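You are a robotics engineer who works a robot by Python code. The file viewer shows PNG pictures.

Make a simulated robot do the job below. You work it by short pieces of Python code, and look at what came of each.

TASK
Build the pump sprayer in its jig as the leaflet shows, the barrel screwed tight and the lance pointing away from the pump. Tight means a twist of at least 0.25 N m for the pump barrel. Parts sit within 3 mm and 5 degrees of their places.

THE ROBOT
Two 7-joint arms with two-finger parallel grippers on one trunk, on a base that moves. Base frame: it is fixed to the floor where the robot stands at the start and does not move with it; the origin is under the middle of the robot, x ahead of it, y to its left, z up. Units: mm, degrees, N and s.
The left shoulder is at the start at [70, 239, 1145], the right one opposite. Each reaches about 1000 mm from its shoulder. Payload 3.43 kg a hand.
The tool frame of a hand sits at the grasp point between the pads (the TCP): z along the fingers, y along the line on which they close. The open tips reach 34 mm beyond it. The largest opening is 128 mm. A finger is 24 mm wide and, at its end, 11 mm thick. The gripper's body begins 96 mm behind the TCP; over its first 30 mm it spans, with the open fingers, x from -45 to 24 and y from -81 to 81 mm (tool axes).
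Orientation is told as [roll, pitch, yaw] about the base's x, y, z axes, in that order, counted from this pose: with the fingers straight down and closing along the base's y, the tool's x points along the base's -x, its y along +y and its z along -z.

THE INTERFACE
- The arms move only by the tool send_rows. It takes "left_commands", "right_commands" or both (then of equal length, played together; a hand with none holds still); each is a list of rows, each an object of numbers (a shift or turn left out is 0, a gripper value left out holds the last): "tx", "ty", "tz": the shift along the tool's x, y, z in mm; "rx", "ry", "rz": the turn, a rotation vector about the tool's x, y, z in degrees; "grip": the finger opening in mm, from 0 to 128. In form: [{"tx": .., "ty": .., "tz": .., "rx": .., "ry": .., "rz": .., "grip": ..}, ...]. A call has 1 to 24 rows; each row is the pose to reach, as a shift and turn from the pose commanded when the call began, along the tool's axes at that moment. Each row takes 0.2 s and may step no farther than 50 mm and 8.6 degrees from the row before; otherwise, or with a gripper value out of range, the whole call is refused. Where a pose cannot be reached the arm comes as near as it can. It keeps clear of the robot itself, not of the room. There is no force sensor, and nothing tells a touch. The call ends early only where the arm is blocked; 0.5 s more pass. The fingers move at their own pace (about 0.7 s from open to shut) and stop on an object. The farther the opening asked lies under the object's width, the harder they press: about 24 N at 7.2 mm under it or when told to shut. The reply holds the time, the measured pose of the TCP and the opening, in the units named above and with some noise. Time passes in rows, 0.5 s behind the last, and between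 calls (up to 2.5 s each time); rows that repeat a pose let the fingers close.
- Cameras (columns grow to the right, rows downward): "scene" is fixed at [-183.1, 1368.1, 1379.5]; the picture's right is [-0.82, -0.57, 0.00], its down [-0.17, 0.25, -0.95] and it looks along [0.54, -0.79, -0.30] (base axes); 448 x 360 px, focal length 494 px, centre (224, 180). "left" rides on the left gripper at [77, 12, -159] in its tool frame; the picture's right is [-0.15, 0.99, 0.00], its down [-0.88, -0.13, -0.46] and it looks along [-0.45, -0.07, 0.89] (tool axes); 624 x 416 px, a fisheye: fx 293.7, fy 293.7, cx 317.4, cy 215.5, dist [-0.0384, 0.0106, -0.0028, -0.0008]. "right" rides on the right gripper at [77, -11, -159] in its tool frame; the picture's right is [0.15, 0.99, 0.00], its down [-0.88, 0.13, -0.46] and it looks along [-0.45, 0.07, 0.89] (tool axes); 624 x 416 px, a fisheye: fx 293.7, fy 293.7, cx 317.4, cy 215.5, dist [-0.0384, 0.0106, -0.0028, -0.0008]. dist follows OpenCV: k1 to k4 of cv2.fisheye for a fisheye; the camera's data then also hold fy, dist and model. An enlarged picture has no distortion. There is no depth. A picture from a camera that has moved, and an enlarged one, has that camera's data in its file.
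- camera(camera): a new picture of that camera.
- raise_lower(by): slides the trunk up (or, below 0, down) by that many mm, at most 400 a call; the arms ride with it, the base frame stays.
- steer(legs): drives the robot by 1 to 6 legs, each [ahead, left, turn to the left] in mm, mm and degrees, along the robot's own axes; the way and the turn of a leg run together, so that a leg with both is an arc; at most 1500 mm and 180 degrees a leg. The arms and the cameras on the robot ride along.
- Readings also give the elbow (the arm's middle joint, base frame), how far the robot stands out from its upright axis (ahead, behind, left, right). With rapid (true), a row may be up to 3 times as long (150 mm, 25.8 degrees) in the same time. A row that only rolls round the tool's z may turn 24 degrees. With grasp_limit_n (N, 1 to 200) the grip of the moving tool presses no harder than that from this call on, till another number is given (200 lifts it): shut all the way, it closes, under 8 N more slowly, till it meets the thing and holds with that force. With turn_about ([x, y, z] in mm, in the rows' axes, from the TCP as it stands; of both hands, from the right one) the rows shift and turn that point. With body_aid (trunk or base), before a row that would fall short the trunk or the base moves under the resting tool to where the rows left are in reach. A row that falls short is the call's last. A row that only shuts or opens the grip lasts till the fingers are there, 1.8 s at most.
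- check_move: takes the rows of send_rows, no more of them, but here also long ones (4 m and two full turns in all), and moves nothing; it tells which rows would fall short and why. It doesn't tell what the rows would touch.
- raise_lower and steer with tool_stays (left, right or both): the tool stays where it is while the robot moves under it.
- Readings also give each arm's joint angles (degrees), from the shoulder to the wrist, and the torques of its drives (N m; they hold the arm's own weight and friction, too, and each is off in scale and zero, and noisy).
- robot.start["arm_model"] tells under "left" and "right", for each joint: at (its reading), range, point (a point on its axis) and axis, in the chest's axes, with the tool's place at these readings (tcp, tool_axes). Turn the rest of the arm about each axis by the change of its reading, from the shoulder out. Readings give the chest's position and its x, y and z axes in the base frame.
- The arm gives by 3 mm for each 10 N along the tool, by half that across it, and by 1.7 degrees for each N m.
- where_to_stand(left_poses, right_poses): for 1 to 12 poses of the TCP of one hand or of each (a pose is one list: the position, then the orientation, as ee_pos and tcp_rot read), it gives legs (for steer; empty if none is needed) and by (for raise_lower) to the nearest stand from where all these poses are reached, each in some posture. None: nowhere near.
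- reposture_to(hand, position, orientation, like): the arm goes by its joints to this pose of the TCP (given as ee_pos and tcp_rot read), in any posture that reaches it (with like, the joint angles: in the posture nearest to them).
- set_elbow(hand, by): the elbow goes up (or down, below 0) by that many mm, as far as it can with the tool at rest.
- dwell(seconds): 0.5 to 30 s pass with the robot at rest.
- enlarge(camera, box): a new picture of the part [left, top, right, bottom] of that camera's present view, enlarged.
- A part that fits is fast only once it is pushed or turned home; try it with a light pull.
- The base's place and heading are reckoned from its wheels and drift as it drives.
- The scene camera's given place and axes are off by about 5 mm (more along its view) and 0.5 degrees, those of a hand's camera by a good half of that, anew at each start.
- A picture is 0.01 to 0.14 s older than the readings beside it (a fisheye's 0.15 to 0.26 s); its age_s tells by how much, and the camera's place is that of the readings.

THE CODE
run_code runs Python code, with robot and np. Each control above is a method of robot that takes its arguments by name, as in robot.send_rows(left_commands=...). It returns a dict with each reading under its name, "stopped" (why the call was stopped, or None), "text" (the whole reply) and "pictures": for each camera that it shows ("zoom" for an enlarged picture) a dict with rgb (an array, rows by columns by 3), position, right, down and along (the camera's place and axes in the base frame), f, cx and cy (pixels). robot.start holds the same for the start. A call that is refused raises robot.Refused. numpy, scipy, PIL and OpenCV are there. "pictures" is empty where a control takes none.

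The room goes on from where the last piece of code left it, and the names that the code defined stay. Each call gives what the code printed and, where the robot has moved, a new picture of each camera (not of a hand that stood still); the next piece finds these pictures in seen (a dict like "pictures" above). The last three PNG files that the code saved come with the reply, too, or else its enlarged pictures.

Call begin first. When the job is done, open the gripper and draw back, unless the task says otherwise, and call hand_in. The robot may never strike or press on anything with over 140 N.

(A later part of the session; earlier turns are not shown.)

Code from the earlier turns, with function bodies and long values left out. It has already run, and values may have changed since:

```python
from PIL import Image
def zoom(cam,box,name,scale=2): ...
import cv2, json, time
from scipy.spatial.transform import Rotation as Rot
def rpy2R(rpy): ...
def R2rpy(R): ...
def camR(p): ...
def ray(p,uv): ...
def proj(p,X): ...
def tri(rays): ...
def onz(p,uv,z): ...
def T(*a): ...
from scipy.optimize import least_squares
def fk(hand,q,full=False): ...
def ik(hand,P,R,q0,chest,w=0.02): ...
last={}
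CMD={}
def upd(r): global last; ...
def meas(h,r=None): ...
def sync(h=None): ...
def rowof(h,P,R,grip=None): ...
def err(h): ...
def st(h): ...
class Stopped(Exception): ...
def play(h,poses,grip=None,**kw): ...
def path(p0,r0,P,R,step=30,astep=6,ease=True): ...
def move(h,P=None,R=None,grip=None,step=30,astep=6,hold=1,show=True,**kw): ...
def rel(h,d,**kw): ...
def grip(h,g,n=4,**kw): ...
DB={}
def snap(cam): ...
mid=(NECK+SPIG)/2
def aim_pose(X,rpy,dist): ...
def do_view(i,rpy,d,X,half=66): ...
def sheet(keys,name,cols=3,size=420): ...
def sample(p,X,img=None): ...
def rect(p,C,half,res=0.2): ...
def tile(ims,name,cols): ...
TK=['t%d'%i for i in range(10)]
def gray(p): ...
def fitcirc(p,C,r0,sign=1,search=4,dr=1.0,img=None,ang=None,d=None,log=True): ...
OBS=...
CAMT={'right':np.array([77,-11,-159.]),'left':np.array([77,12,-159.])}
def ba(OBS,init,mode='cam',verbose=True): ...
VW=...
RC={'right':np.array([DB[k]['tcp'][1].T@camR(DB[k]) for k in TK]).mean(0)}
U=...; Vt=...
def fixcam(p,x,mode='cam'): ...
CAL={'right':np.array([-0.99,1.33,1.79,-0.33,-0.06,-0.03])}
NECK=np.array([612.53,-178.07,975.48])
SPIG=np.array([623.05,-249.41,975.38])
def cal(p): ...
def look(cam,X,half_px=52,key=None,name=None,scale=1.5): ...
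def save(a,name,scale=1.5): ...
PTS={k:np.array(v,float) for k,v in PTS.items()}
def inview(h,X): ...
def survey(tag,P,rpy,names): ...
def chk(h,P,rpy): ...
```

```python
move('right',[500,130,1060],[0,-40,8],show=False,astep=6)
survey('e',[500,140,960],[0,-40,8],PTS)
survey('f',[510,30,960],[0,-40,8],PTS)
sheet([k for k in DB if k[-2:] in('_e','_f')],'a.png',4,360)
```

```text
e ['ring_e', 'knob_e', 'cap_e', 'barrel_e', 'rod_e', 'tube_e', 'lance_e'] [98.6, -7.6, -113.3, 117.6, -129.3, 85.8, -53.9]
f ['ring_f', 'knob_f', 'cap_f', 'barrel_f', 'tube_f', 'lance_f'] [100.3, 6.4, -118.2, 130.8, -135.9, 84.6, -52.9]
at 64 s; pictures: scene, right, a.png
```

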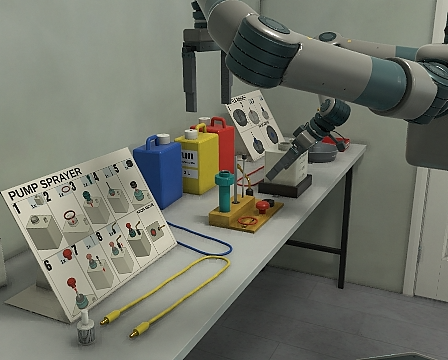

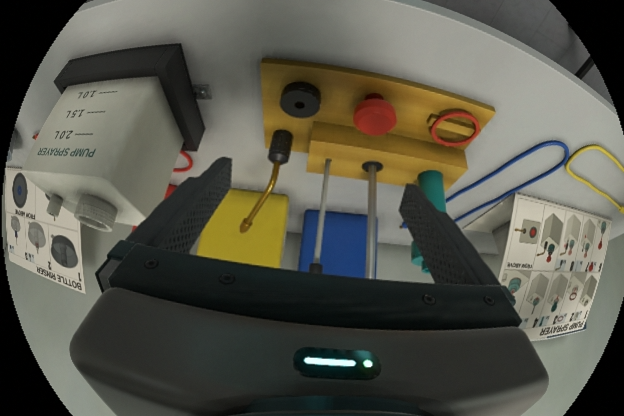

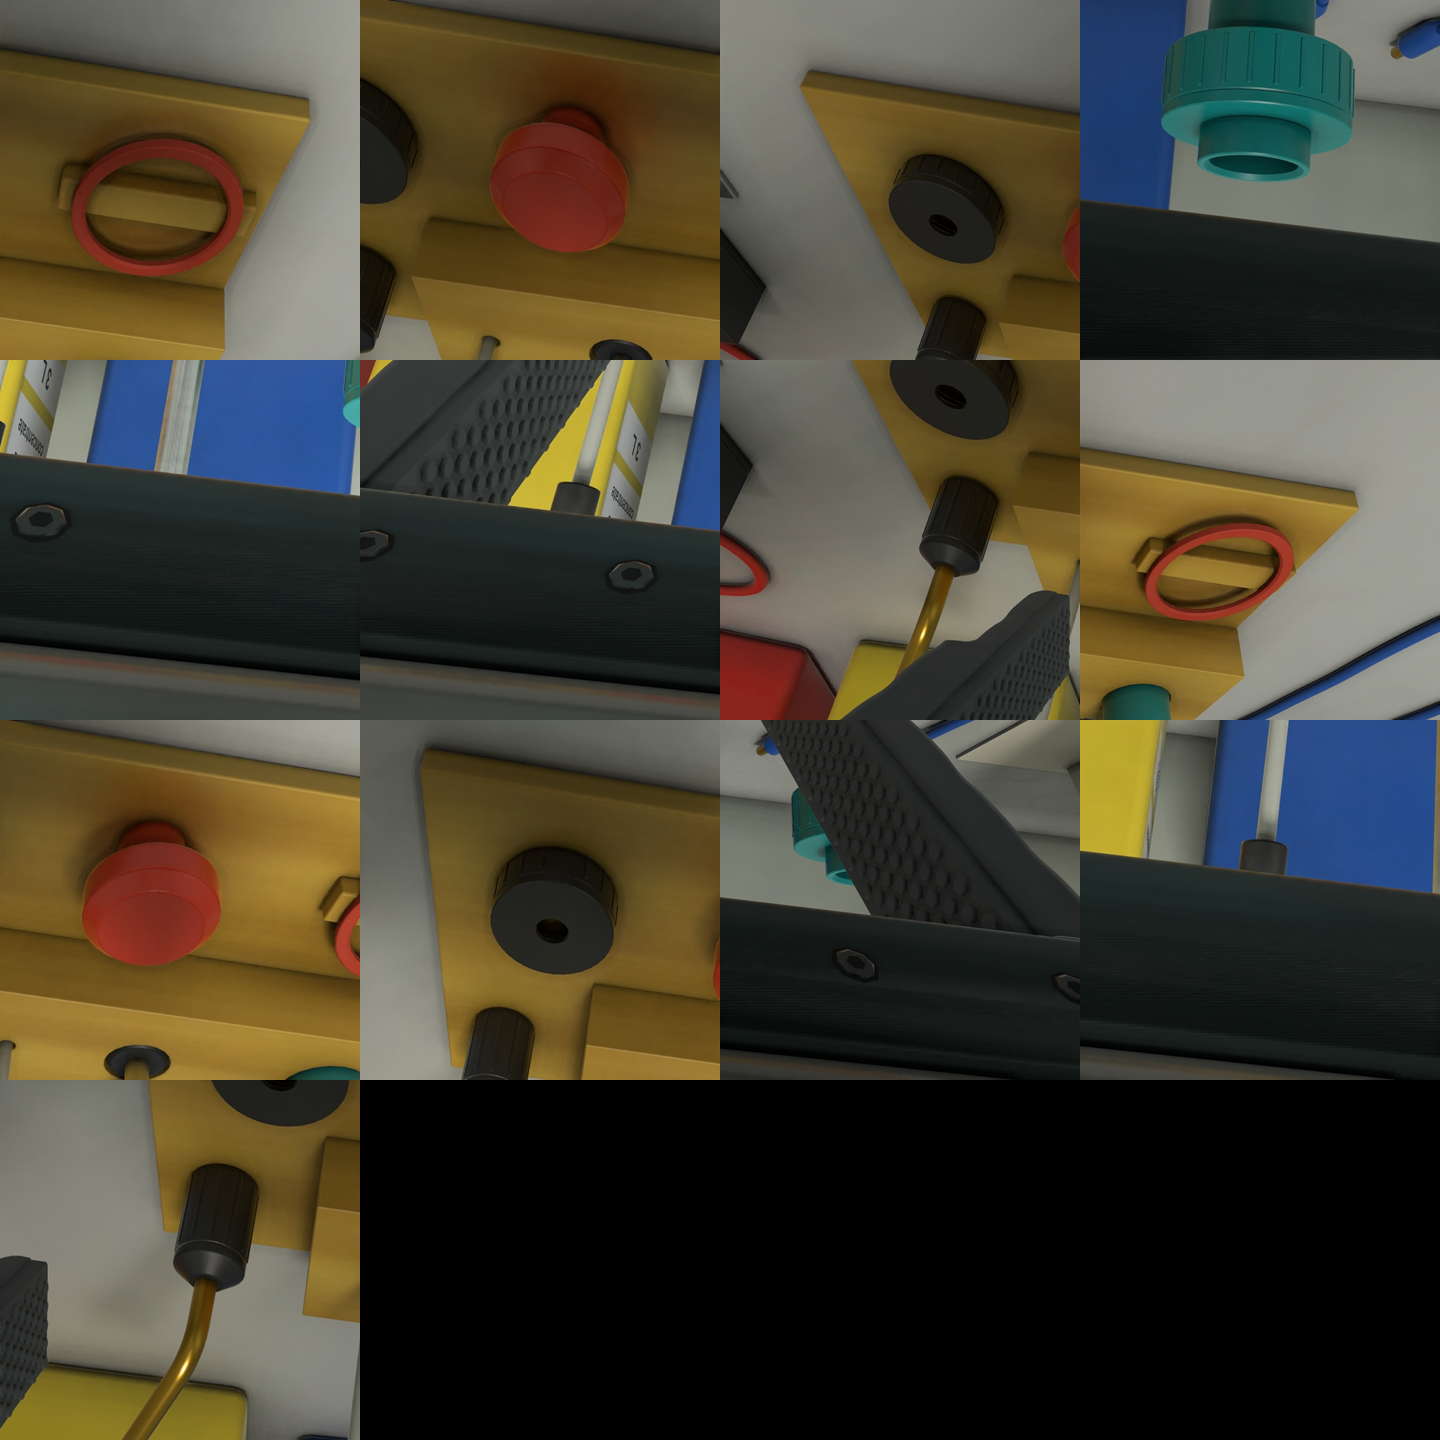

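```python
s=624/360
raw=dict(
 ring={'ring_a':(150,213),'ring_b':(167,210),'ring_c':(195,206),'ring_e':(157,212),'ring_f':(140,213)},
 cap={'cap_a':(187,202),'cap_b':(212,215),'cap_c':(189,179),'cap_d':(188,198),'cap_e':(222,225),'cap_f':(192,211)},
 barrel={'barrel_a':(149,189),'barrel_b':(169,190),'barrel_c':(165,204),'barrel_e':(173,165)},
 rod={'rod_b':(148,198),'rod_c':(177,226)},
 tube={'tube_a':(173,186),'tube_c':(180,174),'tube_d':(162,210),'lance_d':(225,56)},
 knob={'knob_a':(158,207),'knob_c':(195,193),'knob_d':(191,218),'knob_e':(197,211),'knob_f':(149,208)},
 cornR={'cap_a':(93,103),'cap_b':(128,130),'cap_c':(114,247),'cap_d':(111,287),'cap_e':(81,85),'cap_f':(62,46)},
 cornL={'ring_a':(227,142),'ring_b':(249,129),'ring_c':(119,117),'ring_e':(309,118),'ring_f':(278,146)},
 tubehole={'tube_a':(146,54),'tube_d':(122,187),'lance_d':(177,28),'rod_c':(137,221),'knob_e':(129,343),'tube_b':(297,104)},
 rodbase={'rod_b':(178,64),'rod_c':(142,94),'tube_d':(129,47),'knob_f':(137,342)},
 lance={'lance_a':(199,196),'lance_d':(175,190),'lance_e':(226,209),'lance_f':(205,202)},
)
for n,d in raw.items():
    X,e=tri([ray(cal(DB[k]),np.array(uv)*s) for k,uv in d.items()]); PTS[n]=X
    print(n,X,np.round(e,1))
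def redness(p):
    a=p['rgb'].astype(float); return 255*a[...,0]/(a[...,0]+a[...,1]*1.5+1)
def multifit(keys,C,r0,sign,img=None,iters=2,search=2,dr=1.0,ang=None):
    C=np.array(C,float)
    for it in range(iters):
        rays=[];rs=[];uvs=[]
        for k in keys:
            p=cal(DB[k]); c,r=fitcirc(p,C,r0,sign,search=search,dr=dr,img=None if img is None else img(p),ang=ang)
            uv=proj(p,c)[0]; rays.append(ray(p,uv)); rs.append(r); uvs.append((k,uv))
        C,e=tri(rays); r0=np.median(rs); search=1; dr=0.3
    print(C,'r',np.round(rs,2),'e',np.round(e,2))
    return C,r0,uvs
F={}
F['ringin']=multifit(['ring_a','ring_b','ring_c'],PTS['ring'],25,1,redness)
F['ringout']=multifit(['ring_a','ring_b','ring_c'],PTS['ring'],29,-1,redness)
F['caph']=multifit(list(raw['cap']),PTS['cap'],5.5,-1,lambda p:redness(p))
F['barrel']=multifit(list(raw['barrel']),PTS['barrel'],13.5,1)
```

```text
ring [541.32 186.49 817.96] [0.6 1.2 1.4 0.7 1.5]
cap [569.77  14.04 825.11] [0.  2.3 1.5 2.3 0.4 1.1]
barrel [617.91 197.1  958.57] [0.8 0.8 1.1 0.1]
rod [627.6  119.92 993.69] [0.1 0.1]
tube [633.29  59.35 977.35] [1.2 0.8 0.8 0.9]
knob [548.69  86.33 843.88] [0.1 2.1 2.6 1.3 1.7]
cornR [536.97 -33.38 809.24] [0.6 2.5 1.2 3.  0.8 0.7]
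cornL [501.01 219.35 806.91] [1.1 1.5 1.8 0.7 2.4]
tubehole [636.05  64.44 839.3 ] [0.7 2.4 2.2 1.9 0.9 2.2]
rodbase [628.58 118.07 837.62] [2.2 1.2 2.  1.2]
lance [645.89   5.34 851.37] [1.  2.4 1.8 0.4]
[541.95 186.03 821.  ] r [23.73 23.75 23.87] e [0.76 1.34 1.12]
[542.01 186.   821.57] r [29.34 29.12 29.15] e [0.8  1.4  1.14]
[569.91  14.23 824.64] r [5.43 5.28 5.2  4.57 4.79 4.94] e [0.3  2.45 1.14 2.01 0.21 1.23]
[617.72 196.86 959.43] r [13.19 13.17 13.17 14.7 ] e [1.01 1.02 0.74 0.42]
at 64 s; pictures: none, as the robot has not moved
```

```python
OBS2=list(OBS)
for n,d in raw.items():
    if n in('ring','barrel'): continue
    for k,uv in d.items(): OBS2.append((k,n,np.array(uv)*s))
OBS2+=[(k,'ring',uv) for k,uv in F['ringout'][2]]+[(k,'ring',np.array(raw['ring'][k])*s) for k in('ring_e','ring_f')]
OBS2+=[(k,'barrel',uv) for k,uv in F['barrel'][2]]
init=dict(PTS); init['neck']=NECK; init['spig']=SPIG
def ba(OBS,init,mode='cam',verbose=False):
    names=[n for n in init if any(o[1]==n for o in OBS)]
    def f(v):
        out=[]
        for k,n,uv in OBS:
            q=fixcam(DB[k],v[:6],mode); X=v[6+3*names.index(n):][:3]
            out+=list((proj(q,X)[0]-uv)*np.linalg.norm(X-q['position'])/q['f'])
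        return np.r_[out,v[:3]/3*0.3,v[3:6]/0.3*0.3]
    s=least_squares(f,np.r_[np.zeros(6),np.concatenate([init[n] for n in names])])
    res=s.fun[:-6].reshape(-1,2)
    print(mode,'cal',s.x[:6],'rms',res.std())
    pts={n:s.x[6+3*i:9+3*i] for i,n in enumerate(names)}
    if verbose:
        print(pts)
        for t in 'abcdef':
            print(t,[(o[1],tuple(r.round(1))) for o,r in zip(OBS,res) if o[0].endswith('_'+t)].__repr__().replace('np.float64',''))
    return s.x[:6],pts
for m in ('cam','tcp','tcpR','avg','cmd','cmdp'): ba(OBS2,init,m,m in('cmd','avg'))
for t in 'abcdef':
    p=DB['cap_'+t]; U,_,Vt=np.linalg.svd(camR(p))
    print(t,np.degrees(Rot.from_matrix(p['tcp'][1]@p['cmd'][1].T).as_rotvec()),np.degrees(Rot.from_matrix(U@Vt@(p['cmd'][1]@RC['right']).T).as_rotvec()), p['position']-(p['cmd'][0]+p['cmd'][1]@CAMT['right']),p['tcp'][0]-p['cmd'][0])
```

```text
cam cal [-0.04  4.2  -5.17 -0.06 -0.2   0.23] rms 0.8373999409857353
tcp cal [-0.29  3.31 -6.48 -0.41 -0.23  0.1 ] rms 0.6826587797127612
tcpR cal [ 0.16  3.25 -6.95 -0.4  -0.25 -0.1 ] rms 0.7495788504943001
avg cal [-0.17  3.76 -5.83 -0.23 -0.21  0.17] rms 0.6699037629525026
{'ring': array([539.47, 187.34, 818.14]), 'knob': array([546.07,  86.09, 843.91]), 'cap': array([567.29,  11.58, 823.93]), 'barrel': array([616.81, 197.13, 962.58]), 'rod': array([627.95, 117.76, 992.95]), 'tube': array([631.96,  59.07, 981.77]), 'lance': array([645.  ,   2.69, 850.84]), 'cornR': array([533.56, -36.92, 806.82]), 'cornL': array([497.9 , 221.19, 807.6 ]), 'tubehole': array([635.44,  62.91, 838.59]), 'rodbase': array([627.78, 117.94, 839.16]), 'neck': array([ 610.77, -178.43,  976.55]), 'spig': array([ 621.04, -251.76,  976.6 ])}
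a [('cap', ((0.1), (0.5))), ('tube', ((-0.3), (-0.4))), ('knob', ((0.3), (0.7))), ('cornR', ((-0.3), (0.4))), ('cornL', ((-0.7), (0.9))), ('tubehole', ((-0.9), (0.4))), ('lance', ((-0.9), (0.2))), ('ring', ((-0.1), (0.5))), ('barrel', ((-0.2), (0.7)))]
b [('cap', ((-0.2), (-1.0))), ('rod', ((0.3), (-0.3))), ('cornR', ((-0.1), (-1.4))), ('cornL', ((0.3), (-0.5))), ('tubehole', ((0.1), (-0.6))), ('rodbase', ((0.1), (-0.2))), ('ring', ((0.6), (-1.2))), ('barrel', ((0.1), (-0.5)))]
c [('cap', ((0.3), (1.1))), ('rod', ((0.3), (0.3))), ('tube', ((-0.2), (0.3))), ('knob', ((-1.4), (1.8))), ('cornR', ((0.4), (0.4))), ('cornL', ((-0.2), (0.5))), ('tubehole', ((0.3), (1.4))), ('rodbase', ((-0.0), (0.9))), ('ring', ((-0.2), (-0.6))), ('barrel', ((-0.3), (0.1)))]
d [('cap', ((0.0), (-0.3))), ('tube', ((0.2), (-0.2))), ('tube', ((0.2), (-0.3))), ('knob', ((1.1), (-0.7))), ('cornR', ((0.4), (-1.1))), ('tubehole', ((-0.3), (-0.5))), ('tubehole', ((0.2), (-0.2))), ('rodbase', ((0.4), (-0.4))), ('lance', ((-0.4), (-0.9)))]
e [('cap', ((1.0), (1.1))), ('knob', ((-0.1), (0.8))), ('cornR', ((0.5), (1.3))), ('cornL', ((0.2), (1.4))), ('tubehole', ((1.2), (-0.1))), ('lance', ((0.1), (0.8))), ('ring', ((0.3), (1.0))), ('barrel', ((0.3), (-0.1)))]
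f [('cap', ((-0.4), (-1.4))), ('knob', ((0.6), (-1.7))), ('cornR', ((-0.9), (-1.3))), ('cornL', ((0.6), (-1.1))), ('rodbase', ((0.2), (-0.3))), ('lance', ((-0.1), (-0.8))), ('ring', ((-1.4), (-0.7)))]
cmd cal [ 1.02  3.6  -4.36 -0.13 -0.35 -0.05] rms 0.6682476475995082
{'ring': array([540.29, 187.87, 817.53]), 'knob': array([547.28,  87.13, 844.11]), 'cap': array([568.39,  13.21, 824.98]), 'barrel': array([617.69, 198.39, 961.55]), 'rod': array([628.58, 119.84, 993.86]), 'tube': array([633.82,  60.46, 980.85]), 'lance': array([645.8 ,   4.58, 851.61]), 'cornR': array([534.91, -35.07, 808.6 ]), 'cornL': array([498.8 , 221.42, 806.91]), 'tubehole': array([636.01,  64.59, 839.57]), 'rodbase': array([628.49, 119.14, 837.83]), 'neck': array([ 612.58, -176.97,  975.33]), 'spig': array([ 623.24, -249.9 ,  975.21])}
a [('cap', ((-0.6), (0.0))), ('tube', ((-0.7), (0.2))), ('knob', ((-0.3), (0.2))), ('cornR', ((-1.3), (-0.2))), ('cornL', ((-1.7), (-0.5))), ('tubehole', ((-0.9), (0.2))), ('lance', ((-1.4), (0.3))), ('ring', ((-0.9), (-0.7))), ('barrel', ((0.3), (0.3)))]
b [('cap', ((-0.8), (-0.9))), ('rod', ((-0.2), (0.2))), ('cornR', ((-0.7), (-1.4))), ('cornL', ((-0.5), (-0.1))), ('tubehole', ((-0.4), (-0.4))), ('rodbase', ((-0.4), (-0.2))), ('ring', ((-0.1), (-1.0))), ('barrel', ((-0.6), (-0.1)))]
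c [('cap', ((0.7), (1.1))), ('rod', ((-0.2), (-0.2))), ('tube', ((0.1), (0.2))), ('knob', ((-0.6), (1.7))), ('cornR', ((0.8), (0.5))), ('cornL', ((1.7), (1.1))), ('tubehole', ((0.6), (1.7))), ('rodbase', ((0.5), (0.7))), ('ring', ((1.1), (-0.3))), ('barrel', ((-0.2), (-0.4)))]
d [('cap', ((-0.2), (-0.1))), ('tube', ((-0.1), (-0.3))), ('tube', ((-0.1), (-0.4))), ('knob', ((0.9), (-0.5))), ('cornR', ((0.2), (-0.7))), ('tubehole', ((-0.5), (-0.7))), ('tubehole', ((-0.0), (-0.4))), ('rodbase', ((0.0), (-0.2))), ('lance', ((-0.5), (-0.7)))]
e [('cap', ((1.7), (0.5))), ('knob', ((0.3), (0.3))), ('cornR', ((1.5), (0.6))), ('cornL', ((1.0), (1.0))), ('tubehole', ((1.5), (-0.1))), ('lance', ((0.3), (0.1))), ('ring', ((0.9), (0.5))), ('barrel', ((-0.1), (-0.1)))]
f [('cap', ((0.4), (-0.5))), ('knob', ((1.1), (-0.7))), ('cornR', ((0.0), (-0.4))), ('cornL', ((2.4), (0.2))), ('rodbase', ((0.9), (-0.2))), ('lance', ((0.3), (0.1))), ('ring', ((-0.1), (0.3)))]
cmdp cal [-0.64  2.71 -5.57 -0.37 -0.12 -0.11] rms 0.6224007923438859
a [-0.3  0.   0. ] [-0.37  0.02  0.09] [-2.   0.5  0.7] [-1.6 -1.5  2.1]
b [0.1 0.1 0.1] [ 0.01 -0.05 -0.06] [-1.1 -1.6  0.2] [-1.7 -1.7  0.7]
c [ 0.  -0.2 -0. ] [-0.   -0.27 -0.15] [-3.4 -0.3 -1. ] [-0.2 -1.1  0. ]
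d [ 0.  -0.2 -0. ] [-0.02 -0.3   0.01] [-4.6 -1.4  0.3] [-2.3 -0.9  1.6]
e [ 0.24 -0.07 -0.21] [ 0.25 -0.06 -0.28] [-1.91 -0.17 -1.41] [-1.4 -0.6  0.4]
f [ 0.33 -0.16 -0.04] [ 0.32 -0.04 -0.2 ] [-3.61 -0.67 -0.01] [-0.2 -1.4  0.7]
at 64 s; pictures: none, as the robot has not moved
```

```python
_fix0=fixcam
def fixcam(p,x,mode='cam'):
    q=_fix0(p,x,mode)
    if len(x)>6:
        q['f']=p['f']*(1+x[6]/100)
        if 'fy' in p: q['fy']=p['fy']*(1+x[6]/100)
    return q
def ba(OBS,init,mode='cam',verbose=False):
    names=[n for n in init if any(o[1]==n for o in OBS)]
    def f(v):
        out=[]
        for k,n,uv in OBS:
            q=fixcam(DB[k],v[:7],mode); X=v[7+3*names.index(n):][:3]
            out+=list((proj(q,X)[0]-uv)*np.linalg.norm(X-q['position'])/q['f'])
        return np.r_[out,v[:3]/3*0.4,v[3:6]/0.3*0.4]
    s=least_squares(f,np.r_[np.zeros(7),np.concatenate([init[n] for n in names])])
    res=s.fun[:-6].reshape(-1,2)
    print(mode,'cal',s.x[:7],'rms',res.std())
    pts={n:s.x[7+3*i:10+3*i] for i,n in enumerate(names)}
    if verbose:
        print(pts)
        for t in 'abcdef':
            print(t,' '.join('%s(%.1f,%.1f)'%(o[1],*r) for o,r in zip(OBS,res) if o[0].endswith('_'+t)))
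        print(' '.join('%s(%.1f,%.1f)'%(o[0],*r) for o,r in zip(OBS,res) if o[0] in TK))
    return s.x[:7],pts
for m in ('cam','tcp','tcpR','avg','cmd','cmdp'): ba(OBS2,init,m,m in('cmd','cmdp'))
```

```text
cam cal [-0.06  3.81 -2.77 -0.16 -0.2   0.24 -0.91] rms 0.8318611204137407
tcp cal [-0.3   3.17 -5.4  -0.45 -0.22  0.1  -0.4 ] rms 0.6819753008091594
tcpR cal [ 0.13  3.01 -5.21 -0.46 -0.25 -0.09 -0.65] rms 0.7470949858574284
avg cal [-0.19  3.48 -4.01 -0.31 -0.21  0.17 -0.68] rms 0.6664860438775577
cmd cal [ 0.99  3.5  -3.78 -0.16 -0.35 -0.05 -0.21] rms 0.6682509824831803
{'ring': array([540.27, 187.89, 817.58]), 'knob': array([547.27,  87.13, 844.16]), 'cap': array([568.37,  13.22, 825.04]), 'barrel': array([617.68, 198.37, 961.61]), 'rod': array([628.57, 119.84, 993.91]), 'tube': array([633.81,  60.42, 980.88]), 'lance': array([645.82,   4.57, 851.62]), 'cornR': array([534.89, -35.03, 808.73]), 'cornL': array([498.8 , 221.42, 807.  ]), 'tubehole': array([636.01,  64.59, 839.6 ]), 'rodbase': array([628.49, 119.14, 837.84]), 'neck': array([ 612.58, -176.98,  975.36]), 'spig': array([ 623.24, -249.9 ,  975.24])}
a cap(-0.6,0.0) tube(-0.7,0.2) knob(-0.3,0.2) cornR(-1.2,-0.2) cornL(-1.8,-0.5) tubehole(-1.0,0.2) lance(-1.4,0.3) ring(-1.0,-0.7) barrel(0.2,0.3)
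b cap(-0.7,-0.9) rod(-0.2,0.2) cornR(-0.7,-1.4) cornL(-0.5,-0.0) tubehole(-0.4,-0.4) rodbase(-0.4,-0.2) ring(-0.1,-1.0) barrel(-0.6,-0.1)
c cap(0.7,1.1) rod(-0.2,-0.2) tube(0.1,0.2) knob(-0.6,1.7) cornR(0.8,0.5) cornL(1.7,1.1) tubehole(0.6,1.6) rodbase(0.5,0.7) ring(1.1,-0.3) barrel(-0.2,-0.4)
d cap(-0.2,-0.1) tube(-0.1,-0.3) tube(-0.1,-0.4) knob(0.9,-0.5) cornR(0.2,-0.7) tubehole(-0.5,-0.7) tubehole(-0.0,-0.4) rodbase(0.0,-0.3) lance(-0.5,-0.7)
e cap(1.6,0.5) knob(0.2,0.3) cornR(1.3,0.6) cornL(1.0,1.0) tubehole(1.6,-0.1) lance(0.3,0.1) ring(0.9,0.6) barrel(-0.1,-0.1)
f cap(0.4,-0.5) knob(1.1,-0.7) cornR(0.0,-0.4) cornL(2.5,0.2) rodbase(0.8,-0.2) lance(0.3,0.1) ring(-0.1,0.4)
t0(-0.4,0.0) t0(-0.3,0.1) t1(-0.6,0.4) t1(-0.2,0.2) t2(-0.5,-0.1) t2(-0.3,-0.1) t3(0.6,0.2) t3(0.6,0.3) t4(-0.4,-0.0) t4(-0.4,-0.4) t5(-0.4,0.8) t5(-0.2,1.1) t6(-0.3,-0.2) t6(-0.3,-0.2) t7(-0.3,-0.4) t7(-0.1,-0.3) t8(-0.8,-0.1) t8(-0.5,0.2) t9(-0.7,-0.3) t9(-0.5,-0.2)
cmdp cal [-0.67  2.27 -2.44 -0.49 -0.12 -0.1  -1.18] rms 0.6081321745716152
{'ring': array([540.51, 187.62, 818.14]), 'knob': array([547.71,  86.51, 844.05]), 'cap': array([569.15,  12.36, 824.46]), 'barrel': array([617.52, 197.82, 962.43]), 'rod': array([628.72, 119.3 , 993.84]), 'tube': array([633.68,  60.11, 981.37]), 'lance': array([646.87,   3.66, 851.33]), 'cornR': array([535.72, -36.01, 807.79]), 'cornL': array([498.98, 221.08, 807.64]), 'tubehole': array([637.06,  63.96, 839.29]), 'rodbase': array([629.27, 118.98, 838.77]), 'neck': array([ 612.54, -177.45,  976.13]), 'spig': array([ 623.17, -250.55,  976.06])}
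a cap(0.4,0.6) tube(-0.0,0.2) knob(0.6,0.9) cornR(0.2,0.5) cornL(-0.3,1.0) tubehole(-0.5,0.8) lance(-0.8,0.6) ring(0.2,0.6) barrel(0.6,1.1)
b cap(-1.0,-0.9) rod(-0.0,0.0) cornR(-1.0,-1.5) cornL(-0.9,-0.4) tubehole(-0.6,-0.4) rodbase(-0.4,-0.0) ring(-0.4,-1.3) barrel(-0.7,-0.4)
c cap(0.7,0.4) rod(-0.0,-0.0) tube(-0.1,-0.1) knob(-0.9,1.6) cornR(1.1,-0.6) cornL(0.4,0.9) tubehole(0.4,1.1) rodbase(0.2,0.4) ring(0.1,-0.5) barrel(-0.5,0.1)
d cap(-0.6,0.1) tube(-0.1,0.1) tube(-0.1,-0.0) knob(0.5,-0.4) cornR(-0.1,-0.9) tubehole(-0.7,-0.3) tubehole(-0.2,0.0) rodbase(0.0,-0.5) lance(-0.9,-0.3)
e cap(1.4,0.7) knob(0.1,0.4) cornR(0.6,0.9) cornL(0.8,0.9) tubehole(1.8,-0.1) lance(0.7,0.4) ring(0.8,0.5) barrel(0.3,-0.5)
f cap(-0.5,-0.9) knob(0.4,-1.2) cornR(-1.0,-0.8) cornL(1.3,-0.6) rodbase(0.2,-0.2) lance(-0.3,-0.3) ring(-1.1,-0.3)
t0(-0.3,0.2) t0(-0.3,0.1) t1(-0.6,-0.1) t1(-0.6,0.1) t2(-0.1,-0.0) t2(0.0,0.0) t3(1.0,-0.6) t3(0.9,-0.6) t4(-0.2,-0.5) t4(-0.2,-0.6) t5(-0.2,0.5) t5(-0.1,0.5) t6(0.0,-0.1) t6(-0.1,-0.2) t7(0.1,-0.2) t7(0.0,-0.2) t8(-0.2,0.4) t8(-0.0,0.4) t9(0.0,-0.4) t9(0.1,-0.3)
at 64 s; pictures: none, as the robot has not moved
```

```python
keys=sorted(set(k for k,_,_ in OBS2))
vid=lambda k: k if k in TK else k[-1]
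VI={}
for k in keys: VI.setdefault(vid(k),k)
def tool_from_cam(p):
    U,_,Vt=np.linalg.svd(camR(p)); R=U@Vt@RC[p['cam']].T
    return np.array(p['position'])-R@CAMT[p['cam']],R
OFF={'right':np.mean([(DB[k]['tcp'][0]+tool_from_cam(DB[k])[0])/2-DB[k]['cmd'][0] for k in VI.values()],0)}
print('OFF',OFF)
def besttool(p):
    h=p['cam']; Pc,Rc=tool_from_cam(p); Pt,Rt=p['tcp']; Pm,Rm=p['cmd']
    R=Rot.from_matrix([Rc,Rt,Rm]).mean([1,1,0.3]).as_matrix()
    return 0.2*(Pc-OFF[h])+0.2*(Pt-OFF[h])+0.6*Pm,R
def mkcam(p,P,R,x):
    h=p['cam']; Rc=R@RC[h]
    q=dict(p); q['position']=P+R@CAMT[h]+Rc@x[:3]
    q['right'],q['down'],q['along']=(Rc@Rot.from_rotvec(np.radians(x[3:6])).as_matrix()).T
    return q
names=list(init); vs=list(VI)
BT={v:besttool(DB[k]) for v,k in VI.items()}
def f(v):
    out=[]; n0=6+3*len(names)
    for k,n,uv in OBS2:
        i=vs.index(vid(k)); e=v[n0+6*i:n0+6*i+6]; P,R=BT[vid(k)]
        q=mkcam(DB[k],P+e[:3],Rot.from_rotvec(np.radians(e[3:])).as_matrix()@R,v[:6]); X=v[6+3*names.index(n):][:3]
        out+=list((proj(q,X)[0]-uv)*np.linalg.norm(X-q['position'])/q['f']/(0.1 if k in TK else 0.35))
    E=v[n0:].reshape(-1,6)
    return np.r_[out,v[:3]/3,v[3:6]/0.3,(E/np.array([.5,.5,.5,.08,.08,.08])).ravel()]
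sol=least_squares(f,np.r_[np.zeros(6),np.concatenate([init[n] for n in names]),np.zeros(6*len(vs))])
print('cal',sol.x[:6],'sd',np.sqrt(np.diag(np.linalg.inv(sol.jac.T@sol.jac)))[:6],'rms',sol.fun[:2*len(OBS2)].std())
P3={n:sol.x[6+3*i:9+3*i] for i,n in enumerate(names)}
for n in P3: print(n,P3[n])
print(np.c_[sol.x[6+3*len(names):].reshape(-1,6)],vs)
```

```text
OFF {'right': array([-2.04, -1.08,  0.75])}
cal [-0.64  3.41 -3.98 -0.18 -0.14  0.09] sd [0.46 0.61 1.19 0.08 0.1  0.13] rms 0.8735909717323933
ring [540.96 187.58 817.82]
knob [548.15  87.12 843.49]
cap [569.14  13.11 824.  ]
barrel [618.02 197.45 961.81]
rod [628.86 118.6  993.01]
tube [633.44  60.36 981.97]
lance [646.89   4.57 850.15]
cornR [535.71 -35.08 807.23]
cornL [499.5  221.14 807.34]
tubehole [636.73  64.44 839.16]
rodbase [629.09 118.93 837.99]
neck [ 612.67 -177.52  975.6 ]
spig [ 623.05 -250.4   975.47]
[[ 0.21  0.35  0.27 -0.05 -0.05  0.05]
 [-0.08 -0.55  0.07 -0.06  0.02 -0.04]
 [-0.1  -0.54  0.6  -0.04 -0.05  0.03]
 [ 0.47  0.37  0.14  0.03  0.01  0.04]
 [ 0.12  0.46 -0.68  0.04  0.03 -0.04]
 [-0.62 -0.09 -0.41  0.    0.05 -0.  ]
 [-0.16 -0.33 -0.07 -0.02  0.01  0.  ]
 [ 0.16 -0.4  -0.15 -0.02 -0.01 -0.03]
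 [-0.13  0.19 -0.31  0.    0.01  0.01]
 [-0.23  0.82  0.06  0.05  0.01  0.01]
 [ 0.01 -0.24  0.02 -0.    0.   -0.02]
 [ 0.5  -0.05 -0.08  0.01 -0.03  0.02]
 [ 0.06 -0.02  0.1   0.   -0.   -0.02]
 [-0.03  0.19 -0.01  0.01  0.   -0.01]
 [-0.08 -0.23  0.41 -0.04  0.    0.01]
 [-0.1   0.08  0.05  0.01  0.01  0.02]] ['a', 'b', 'c', 'e', 'd', 'f', 't0', 't1', 't2', 't3', 't4', 't5', 't6', 't7', 't8', 't9']
at 64 s; pictures: none, as the robot has not moved
```

```python
CAL['right']=sol.x[:6].copy()
def cal(p):
    h=p.get('cam')
    if h in CAL and h!='scene':
        P,R=besttool(p); q=mkcam(p,P,R,CAL[h]); q['tool']=(P,R); return q
    return p
def toolcam(p):
    return mkcam(p,np.zeros(3),np.eye(3),CAL[p['cam']])
PTS.update(P3); NECK=P3['neck']; SPIG=P3['spig']
move('right',[480,60,1060],[0,-40,8],show=False)
move('right',[500,100,1060],[0,0,8],show=False)
def tp(h,v): return CMD[h][0]+CMD[h][1]@np.array(v,float)
ims=[]
for g,n in ((100,'a.png'),(50,'b.png'),(10,'c.png')):
    grip('right',g,6)
    look('right',tp('right',[0,0,20]),85 if g>60 else 52,'fing%d'%g,n)
    DB['fing%d'%g]['gap']=last['right_finger_gap']
```

```text
right pos [499.7, 99.7, 1061.7] rot [-0.2, -0.1, 7.8] gap 100.0 | dp [-0.3 -0.3  1.7] dr [-0.18 -0.13 -0.2 ] 
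   q [104.3, 4.1, -97.0, 100.3, -77.2, 81.9, -93.3] tau [23.23, 1.42, 9.53, -2.49, 0.11, 0.01, 0.04]
right pos [499.3, 99.7, 1061.7] rot [-0.3, 0.0, 7.8] gap 50.0 | dp [-0.7 -0.3  1.7] dr [-0.3  -0.04 -0.2 ] 
   q [104.3, 4.1, -97.0, 100.3, -77.1, 81.9, -93.3] tau [22.88, 1.45, 9.45, -2.18, 0.12, 0.01, -0.02]
right pos [499.5, 99.2, 1061.7] rot [0.1, 0.3, 7.8] gap 9.3 | dp [-0.5 -0.8  1.7] dr [ 0.06  0.31 -0.2 ] 
   q [104.1, 4.3, -96.8, 100.3, -77.0, 81.8, -93.6] tau [23.12, 1.26, 9.68, -2.23, 0.13, -0.03, 0.04]
at 73 s; pictures: scene, right, a.png, b.png, c.png
```

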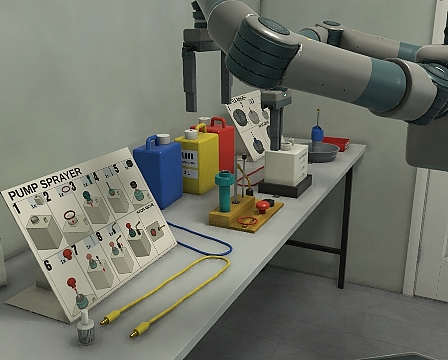

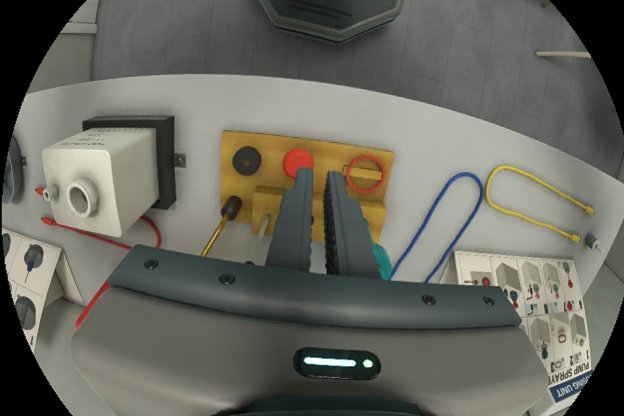

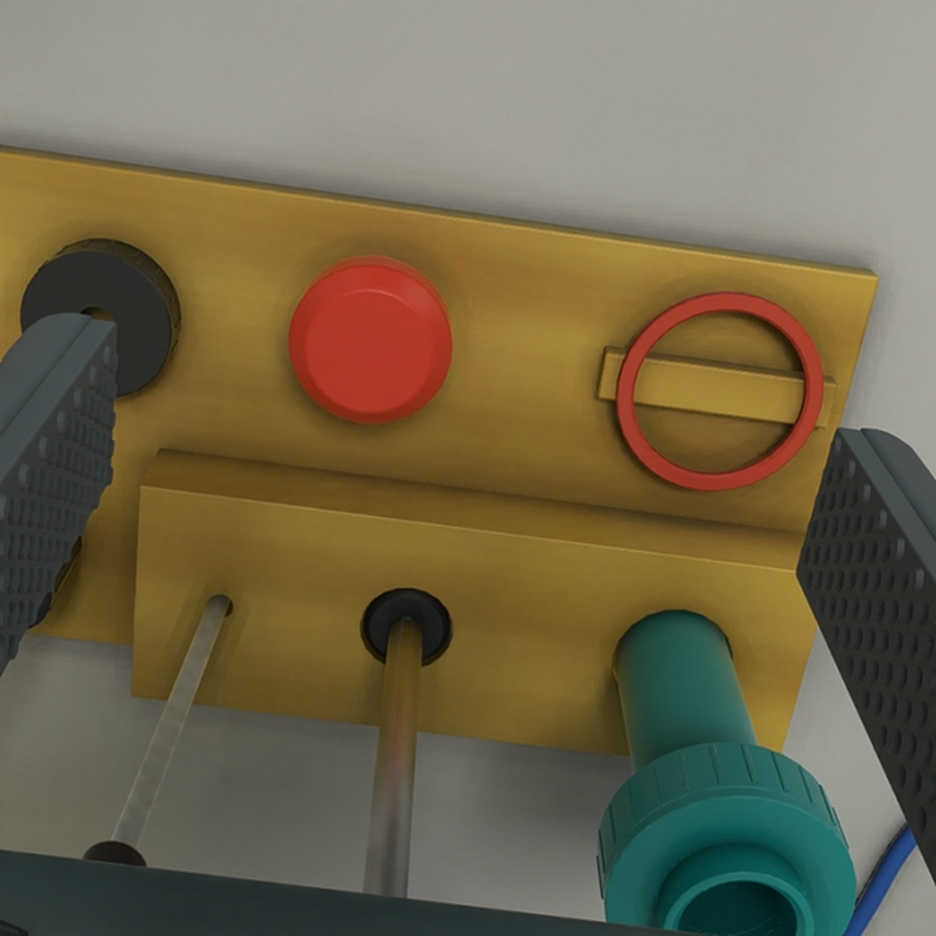

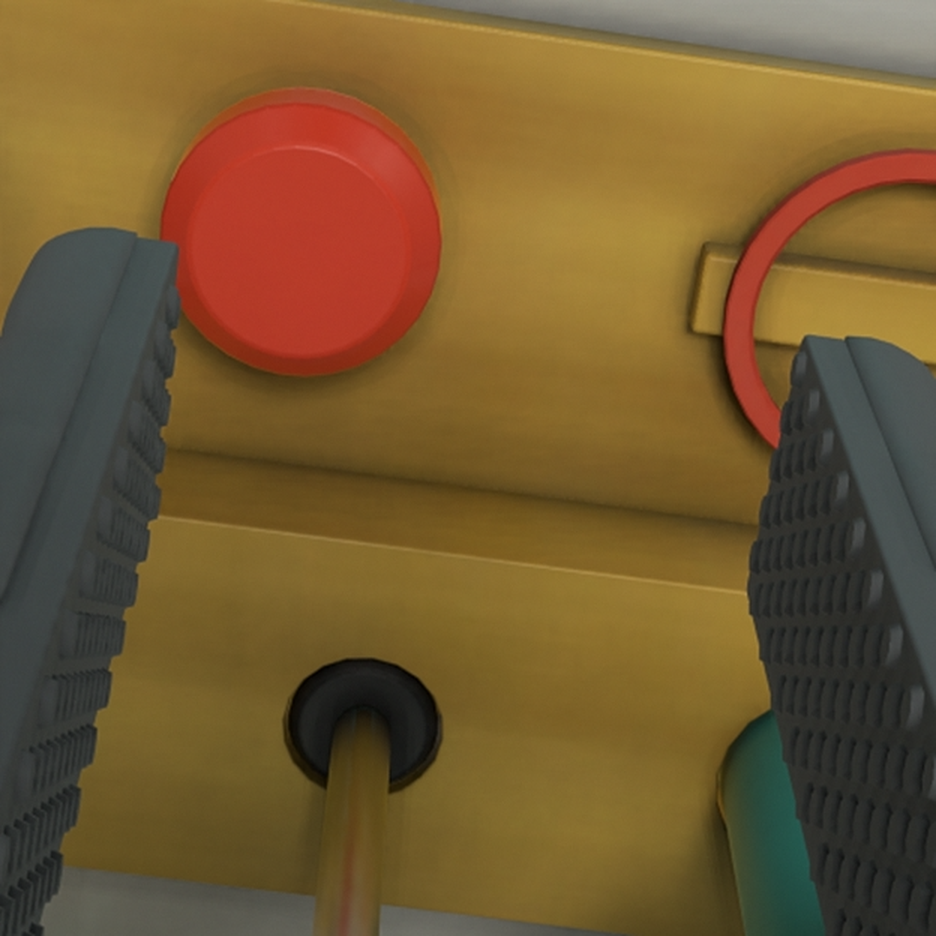

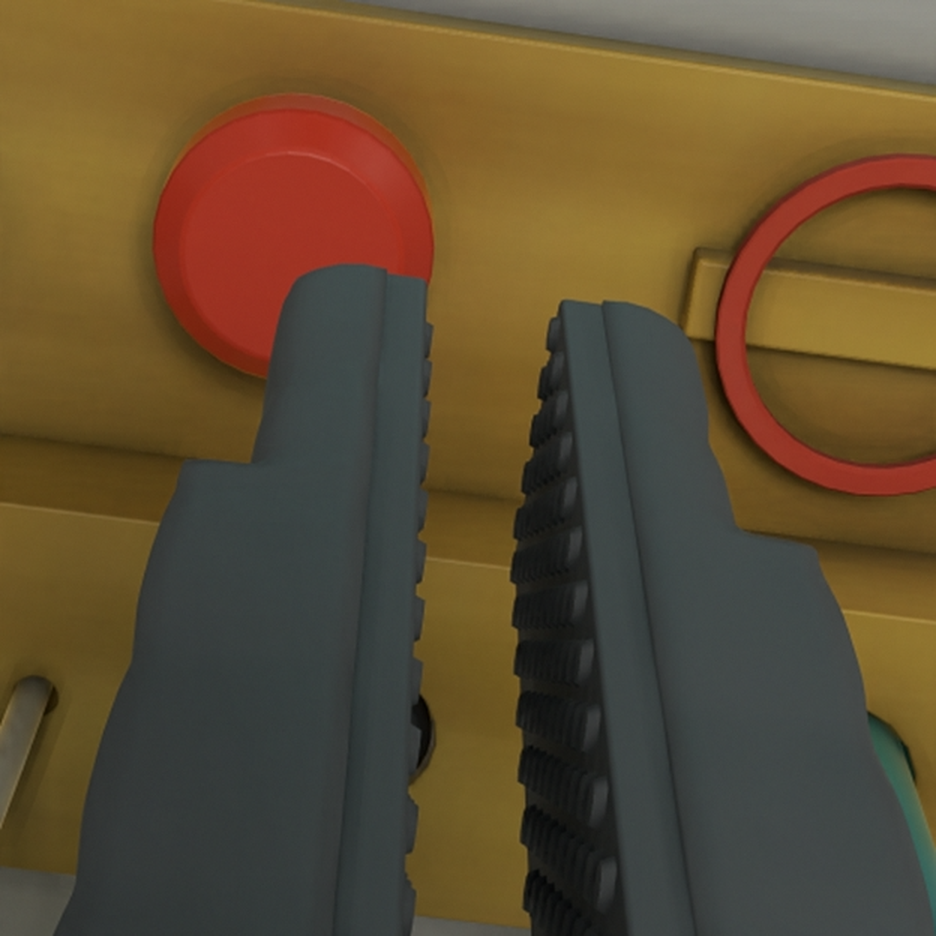

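```python
ob={'fing100':((116,322),(838,429)),'fing50':((179,245),(805,336)),'fing10':((426,280),(562,300))}
def ff(v):
    o=[]
    for k,(a,b) in ob.items():
        q=toolcam(DB[k]); g=DB[k]['gap']/2+v[3]
        o+=list(proj(q,[v[0],v[1]-g,v[2]])[0]*1.5-a)+list(proj(q,[v[0],v[1]+g,v[2]])[0]*1.5-b)
    return o
r=least_squares(ff,[12,0,34,0.5]); print(r.x,r.fun)
q=toolcam(DB['fing100'])
o,d=ray(q,np.array([797,573])/1.5); print('far corner',o+d*(r.x[2]-o[2])/d[2])
def side(p,C,w,z0,z1,res=0.2):
    # picture on the upright plane through C that faces the camera
    n=np.array(C,float)-p['position']; n[2]=0; n/=np.linalg.norm(n); rt=np.array([n[1],-n[0],0])
    a=np.arange(-w,w+1e-6,res); zz=np.arange(z1,z0-1e-6,-res)
    X=np.array([C[0],C[1],0])+a[None,:,None]*rt+zz[:,None,None]*np.array([0,0,1.])
    im=np.ascontiguousarray(sample(p,X).clip(0,255).astype(np.uint8))
    for z in range(int(np.ceil(z0/5)*5),int(z1)+1,5):
        y=int(round((z1-z)/res)); cv2.line(im,(0,y),(14 if z%10==0 else 7,y),(255,255,0),1)
        if z%10==0: cv2.putText(im,str(z),(16,y+4),0,0.4,(255,255,0),1)
    for x in range(-int(w//5)*5,int(w)+1,5):
        u=int(round((x+w)/res)); cv2.line(im,(u,0),(u,20 if x==0 else 12 if x%10==0 else 6),(255,255,0),1)
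    return im
def draw(p,circles=(),pts=(),name='a.png',scale=1.5,ret=False):
    im=cv2.resize(p['rgb'],None,fx=scale,fy=scale,interpolation=cv2.INTER_CUBIC)
    th=np.radians(np.arange(0,360,6.))
    for C,r in circles:
        for uv in proj(p,np.array(C)+r*np.stack([np.cos(th),np.sin(th),0*th],1)):
            cv2.circle(im,tuple(int(round(c)) for c in (uv*scale-0.5)*16),16,(255,255,0),-1,cv2.LINE_AA,4)
    for X in pts:
        u,v=(proj(p,X)[0]*scale-0.5).round().astype(int); cv2.drawMarker(im,(int(u),int(v)),(255,0,255),cv2.MARKER_CROSS,10,1)
    if ret: return im
    Image.fromarray(im).save(name)
def cyl(C,*zr): return [([C[0],C[1],z],r) for z,r in zr]
draw(cal(DB['barrel_e']),cyl(PTS['barrel'],(961.8,16.5),(961.8,13),(947,29),(925,29),(915,16.5)),name='a.png')
draw(cal(DB['cap_f']),cyl(PTS['cap'],(824,21),(807.3,21),(824,5)),name='b.png')
draw(cal(DB['ring_e']),cyl(PTS['ring'],(817.8,29.3),(817.8,24),(813.3,29.3)),name='c.png')
```

```text
[10.92  0.4  34.77  0.87] [ 1.    2.8  -0.74 -2.97 -2.09  0.84  1.57 -1.67  1.02  0.99 -0.65 -0.13]
far corner [-12.49  51.31  34.77]
at 73 s; pictures: a.png, b.png, c.png
```

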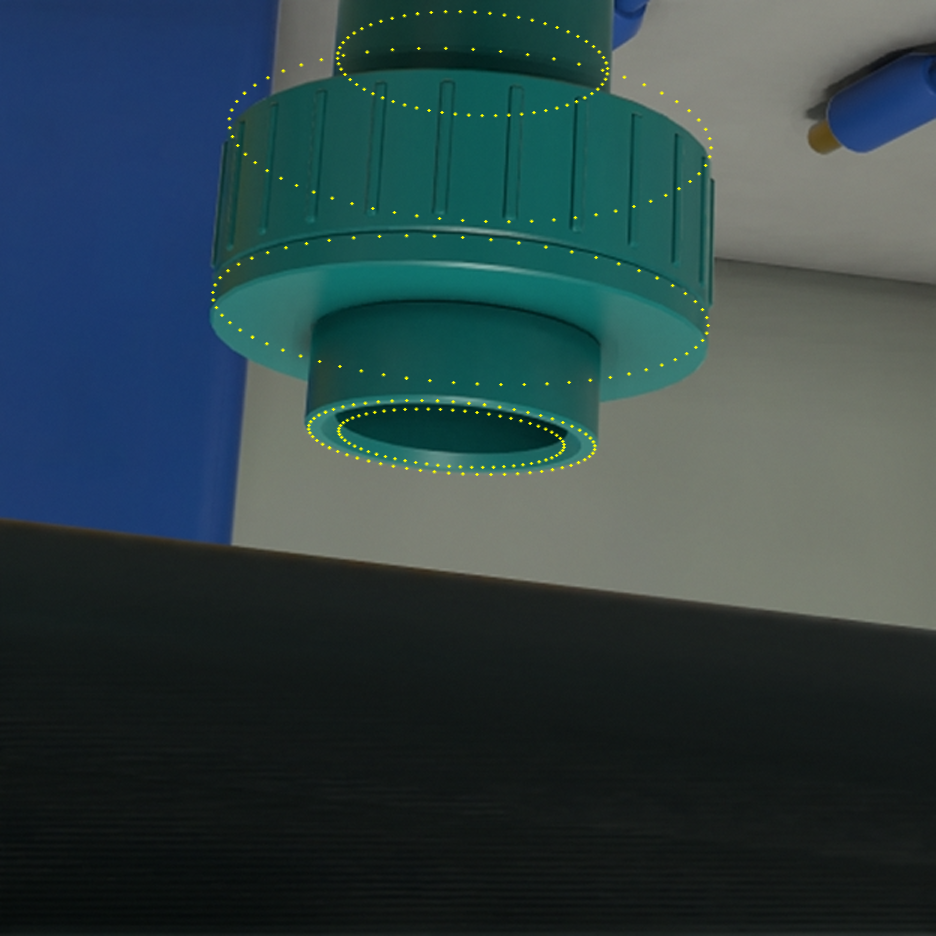

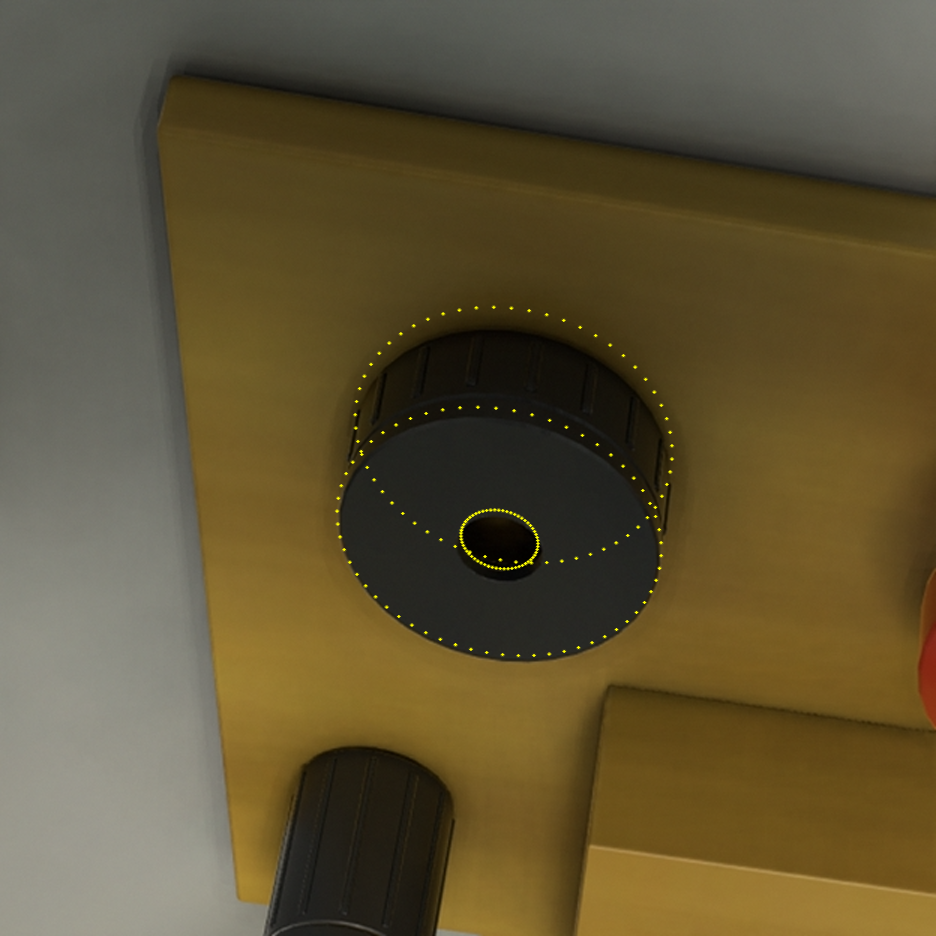

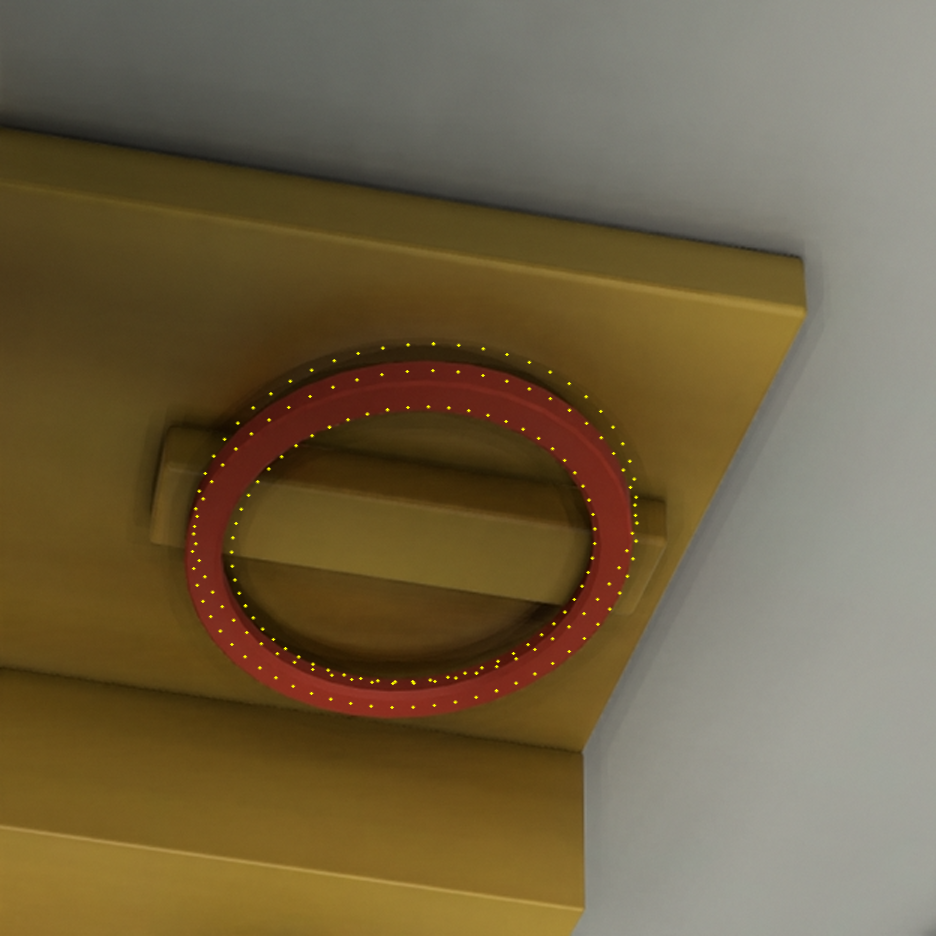

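```python
PADC=np.array([-0.8,0.4,0])
def pose_for(X,R,zt):  # TCP place that puts the pad centre line, zt beyond the TCP, at X
    return np.array(X,float)-R@(PADC+[0,0,zt])
Rr=rpy2R([0,-12,-30])
RING=np.array([541.3,187.3,818.7])
grip('right',68,6)
move('right',pose_for(RING+[-15,0,200],Rr,31),Rr,show=False)
move('right',pose_for(RING+[0,0,60],Rr,31),Rr,step=20,hold=3)
z=look('right',RING,60,'ring_g')
c,r=fitcirc(z,RING,29.3,-1,img=redness(z),search=2,dr=.3); print(c,r)
c,r=fitcirc(z,RING,24,1,img=redness(z),search=2,dr=.3); print(c,r)
draw(z,cyl(RING,(818.7,29.3),(818.7,24),(814.7,29.3)))
look('scene',RING+[40,0,70],42,name='b.png',scale=2);
```

```text
right pos [498.3, 98.0, 1061.4] rot [0.2, 0.0, 7.8] gap 67.9 | dp [-1.7 -2.   1.4] dr [ 0.2   0.03 -0.2 ] 
   q [104.2, 4.5, -96.8, 100.5, -77.2, 81.7, -93.5] tau [23.13, 1.09, 9.67, -2.56, 0.11, -0.05, 0.04]
right pos [533.5, 189.5, 909.7] rot [0.1, -12.2, -30.1] gap 67.9 | dp [-1.34 -1.07  0.84] dr [-0.02 -0.22 -0.08] 
   q [95.8, -14.6, -112.6, 82.3, -91.3, 74.0, -52.3] tau [22.17, 1.23, 8.91, -2.62, -0.07, 0.04, -0.02]
[541.51 186.05 818.7 ] 29.85725554145342
[541.24 186.22 818.7 ] 24.1359061376094
at 80 s; pictures: scene, right, a.png, b.png
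```

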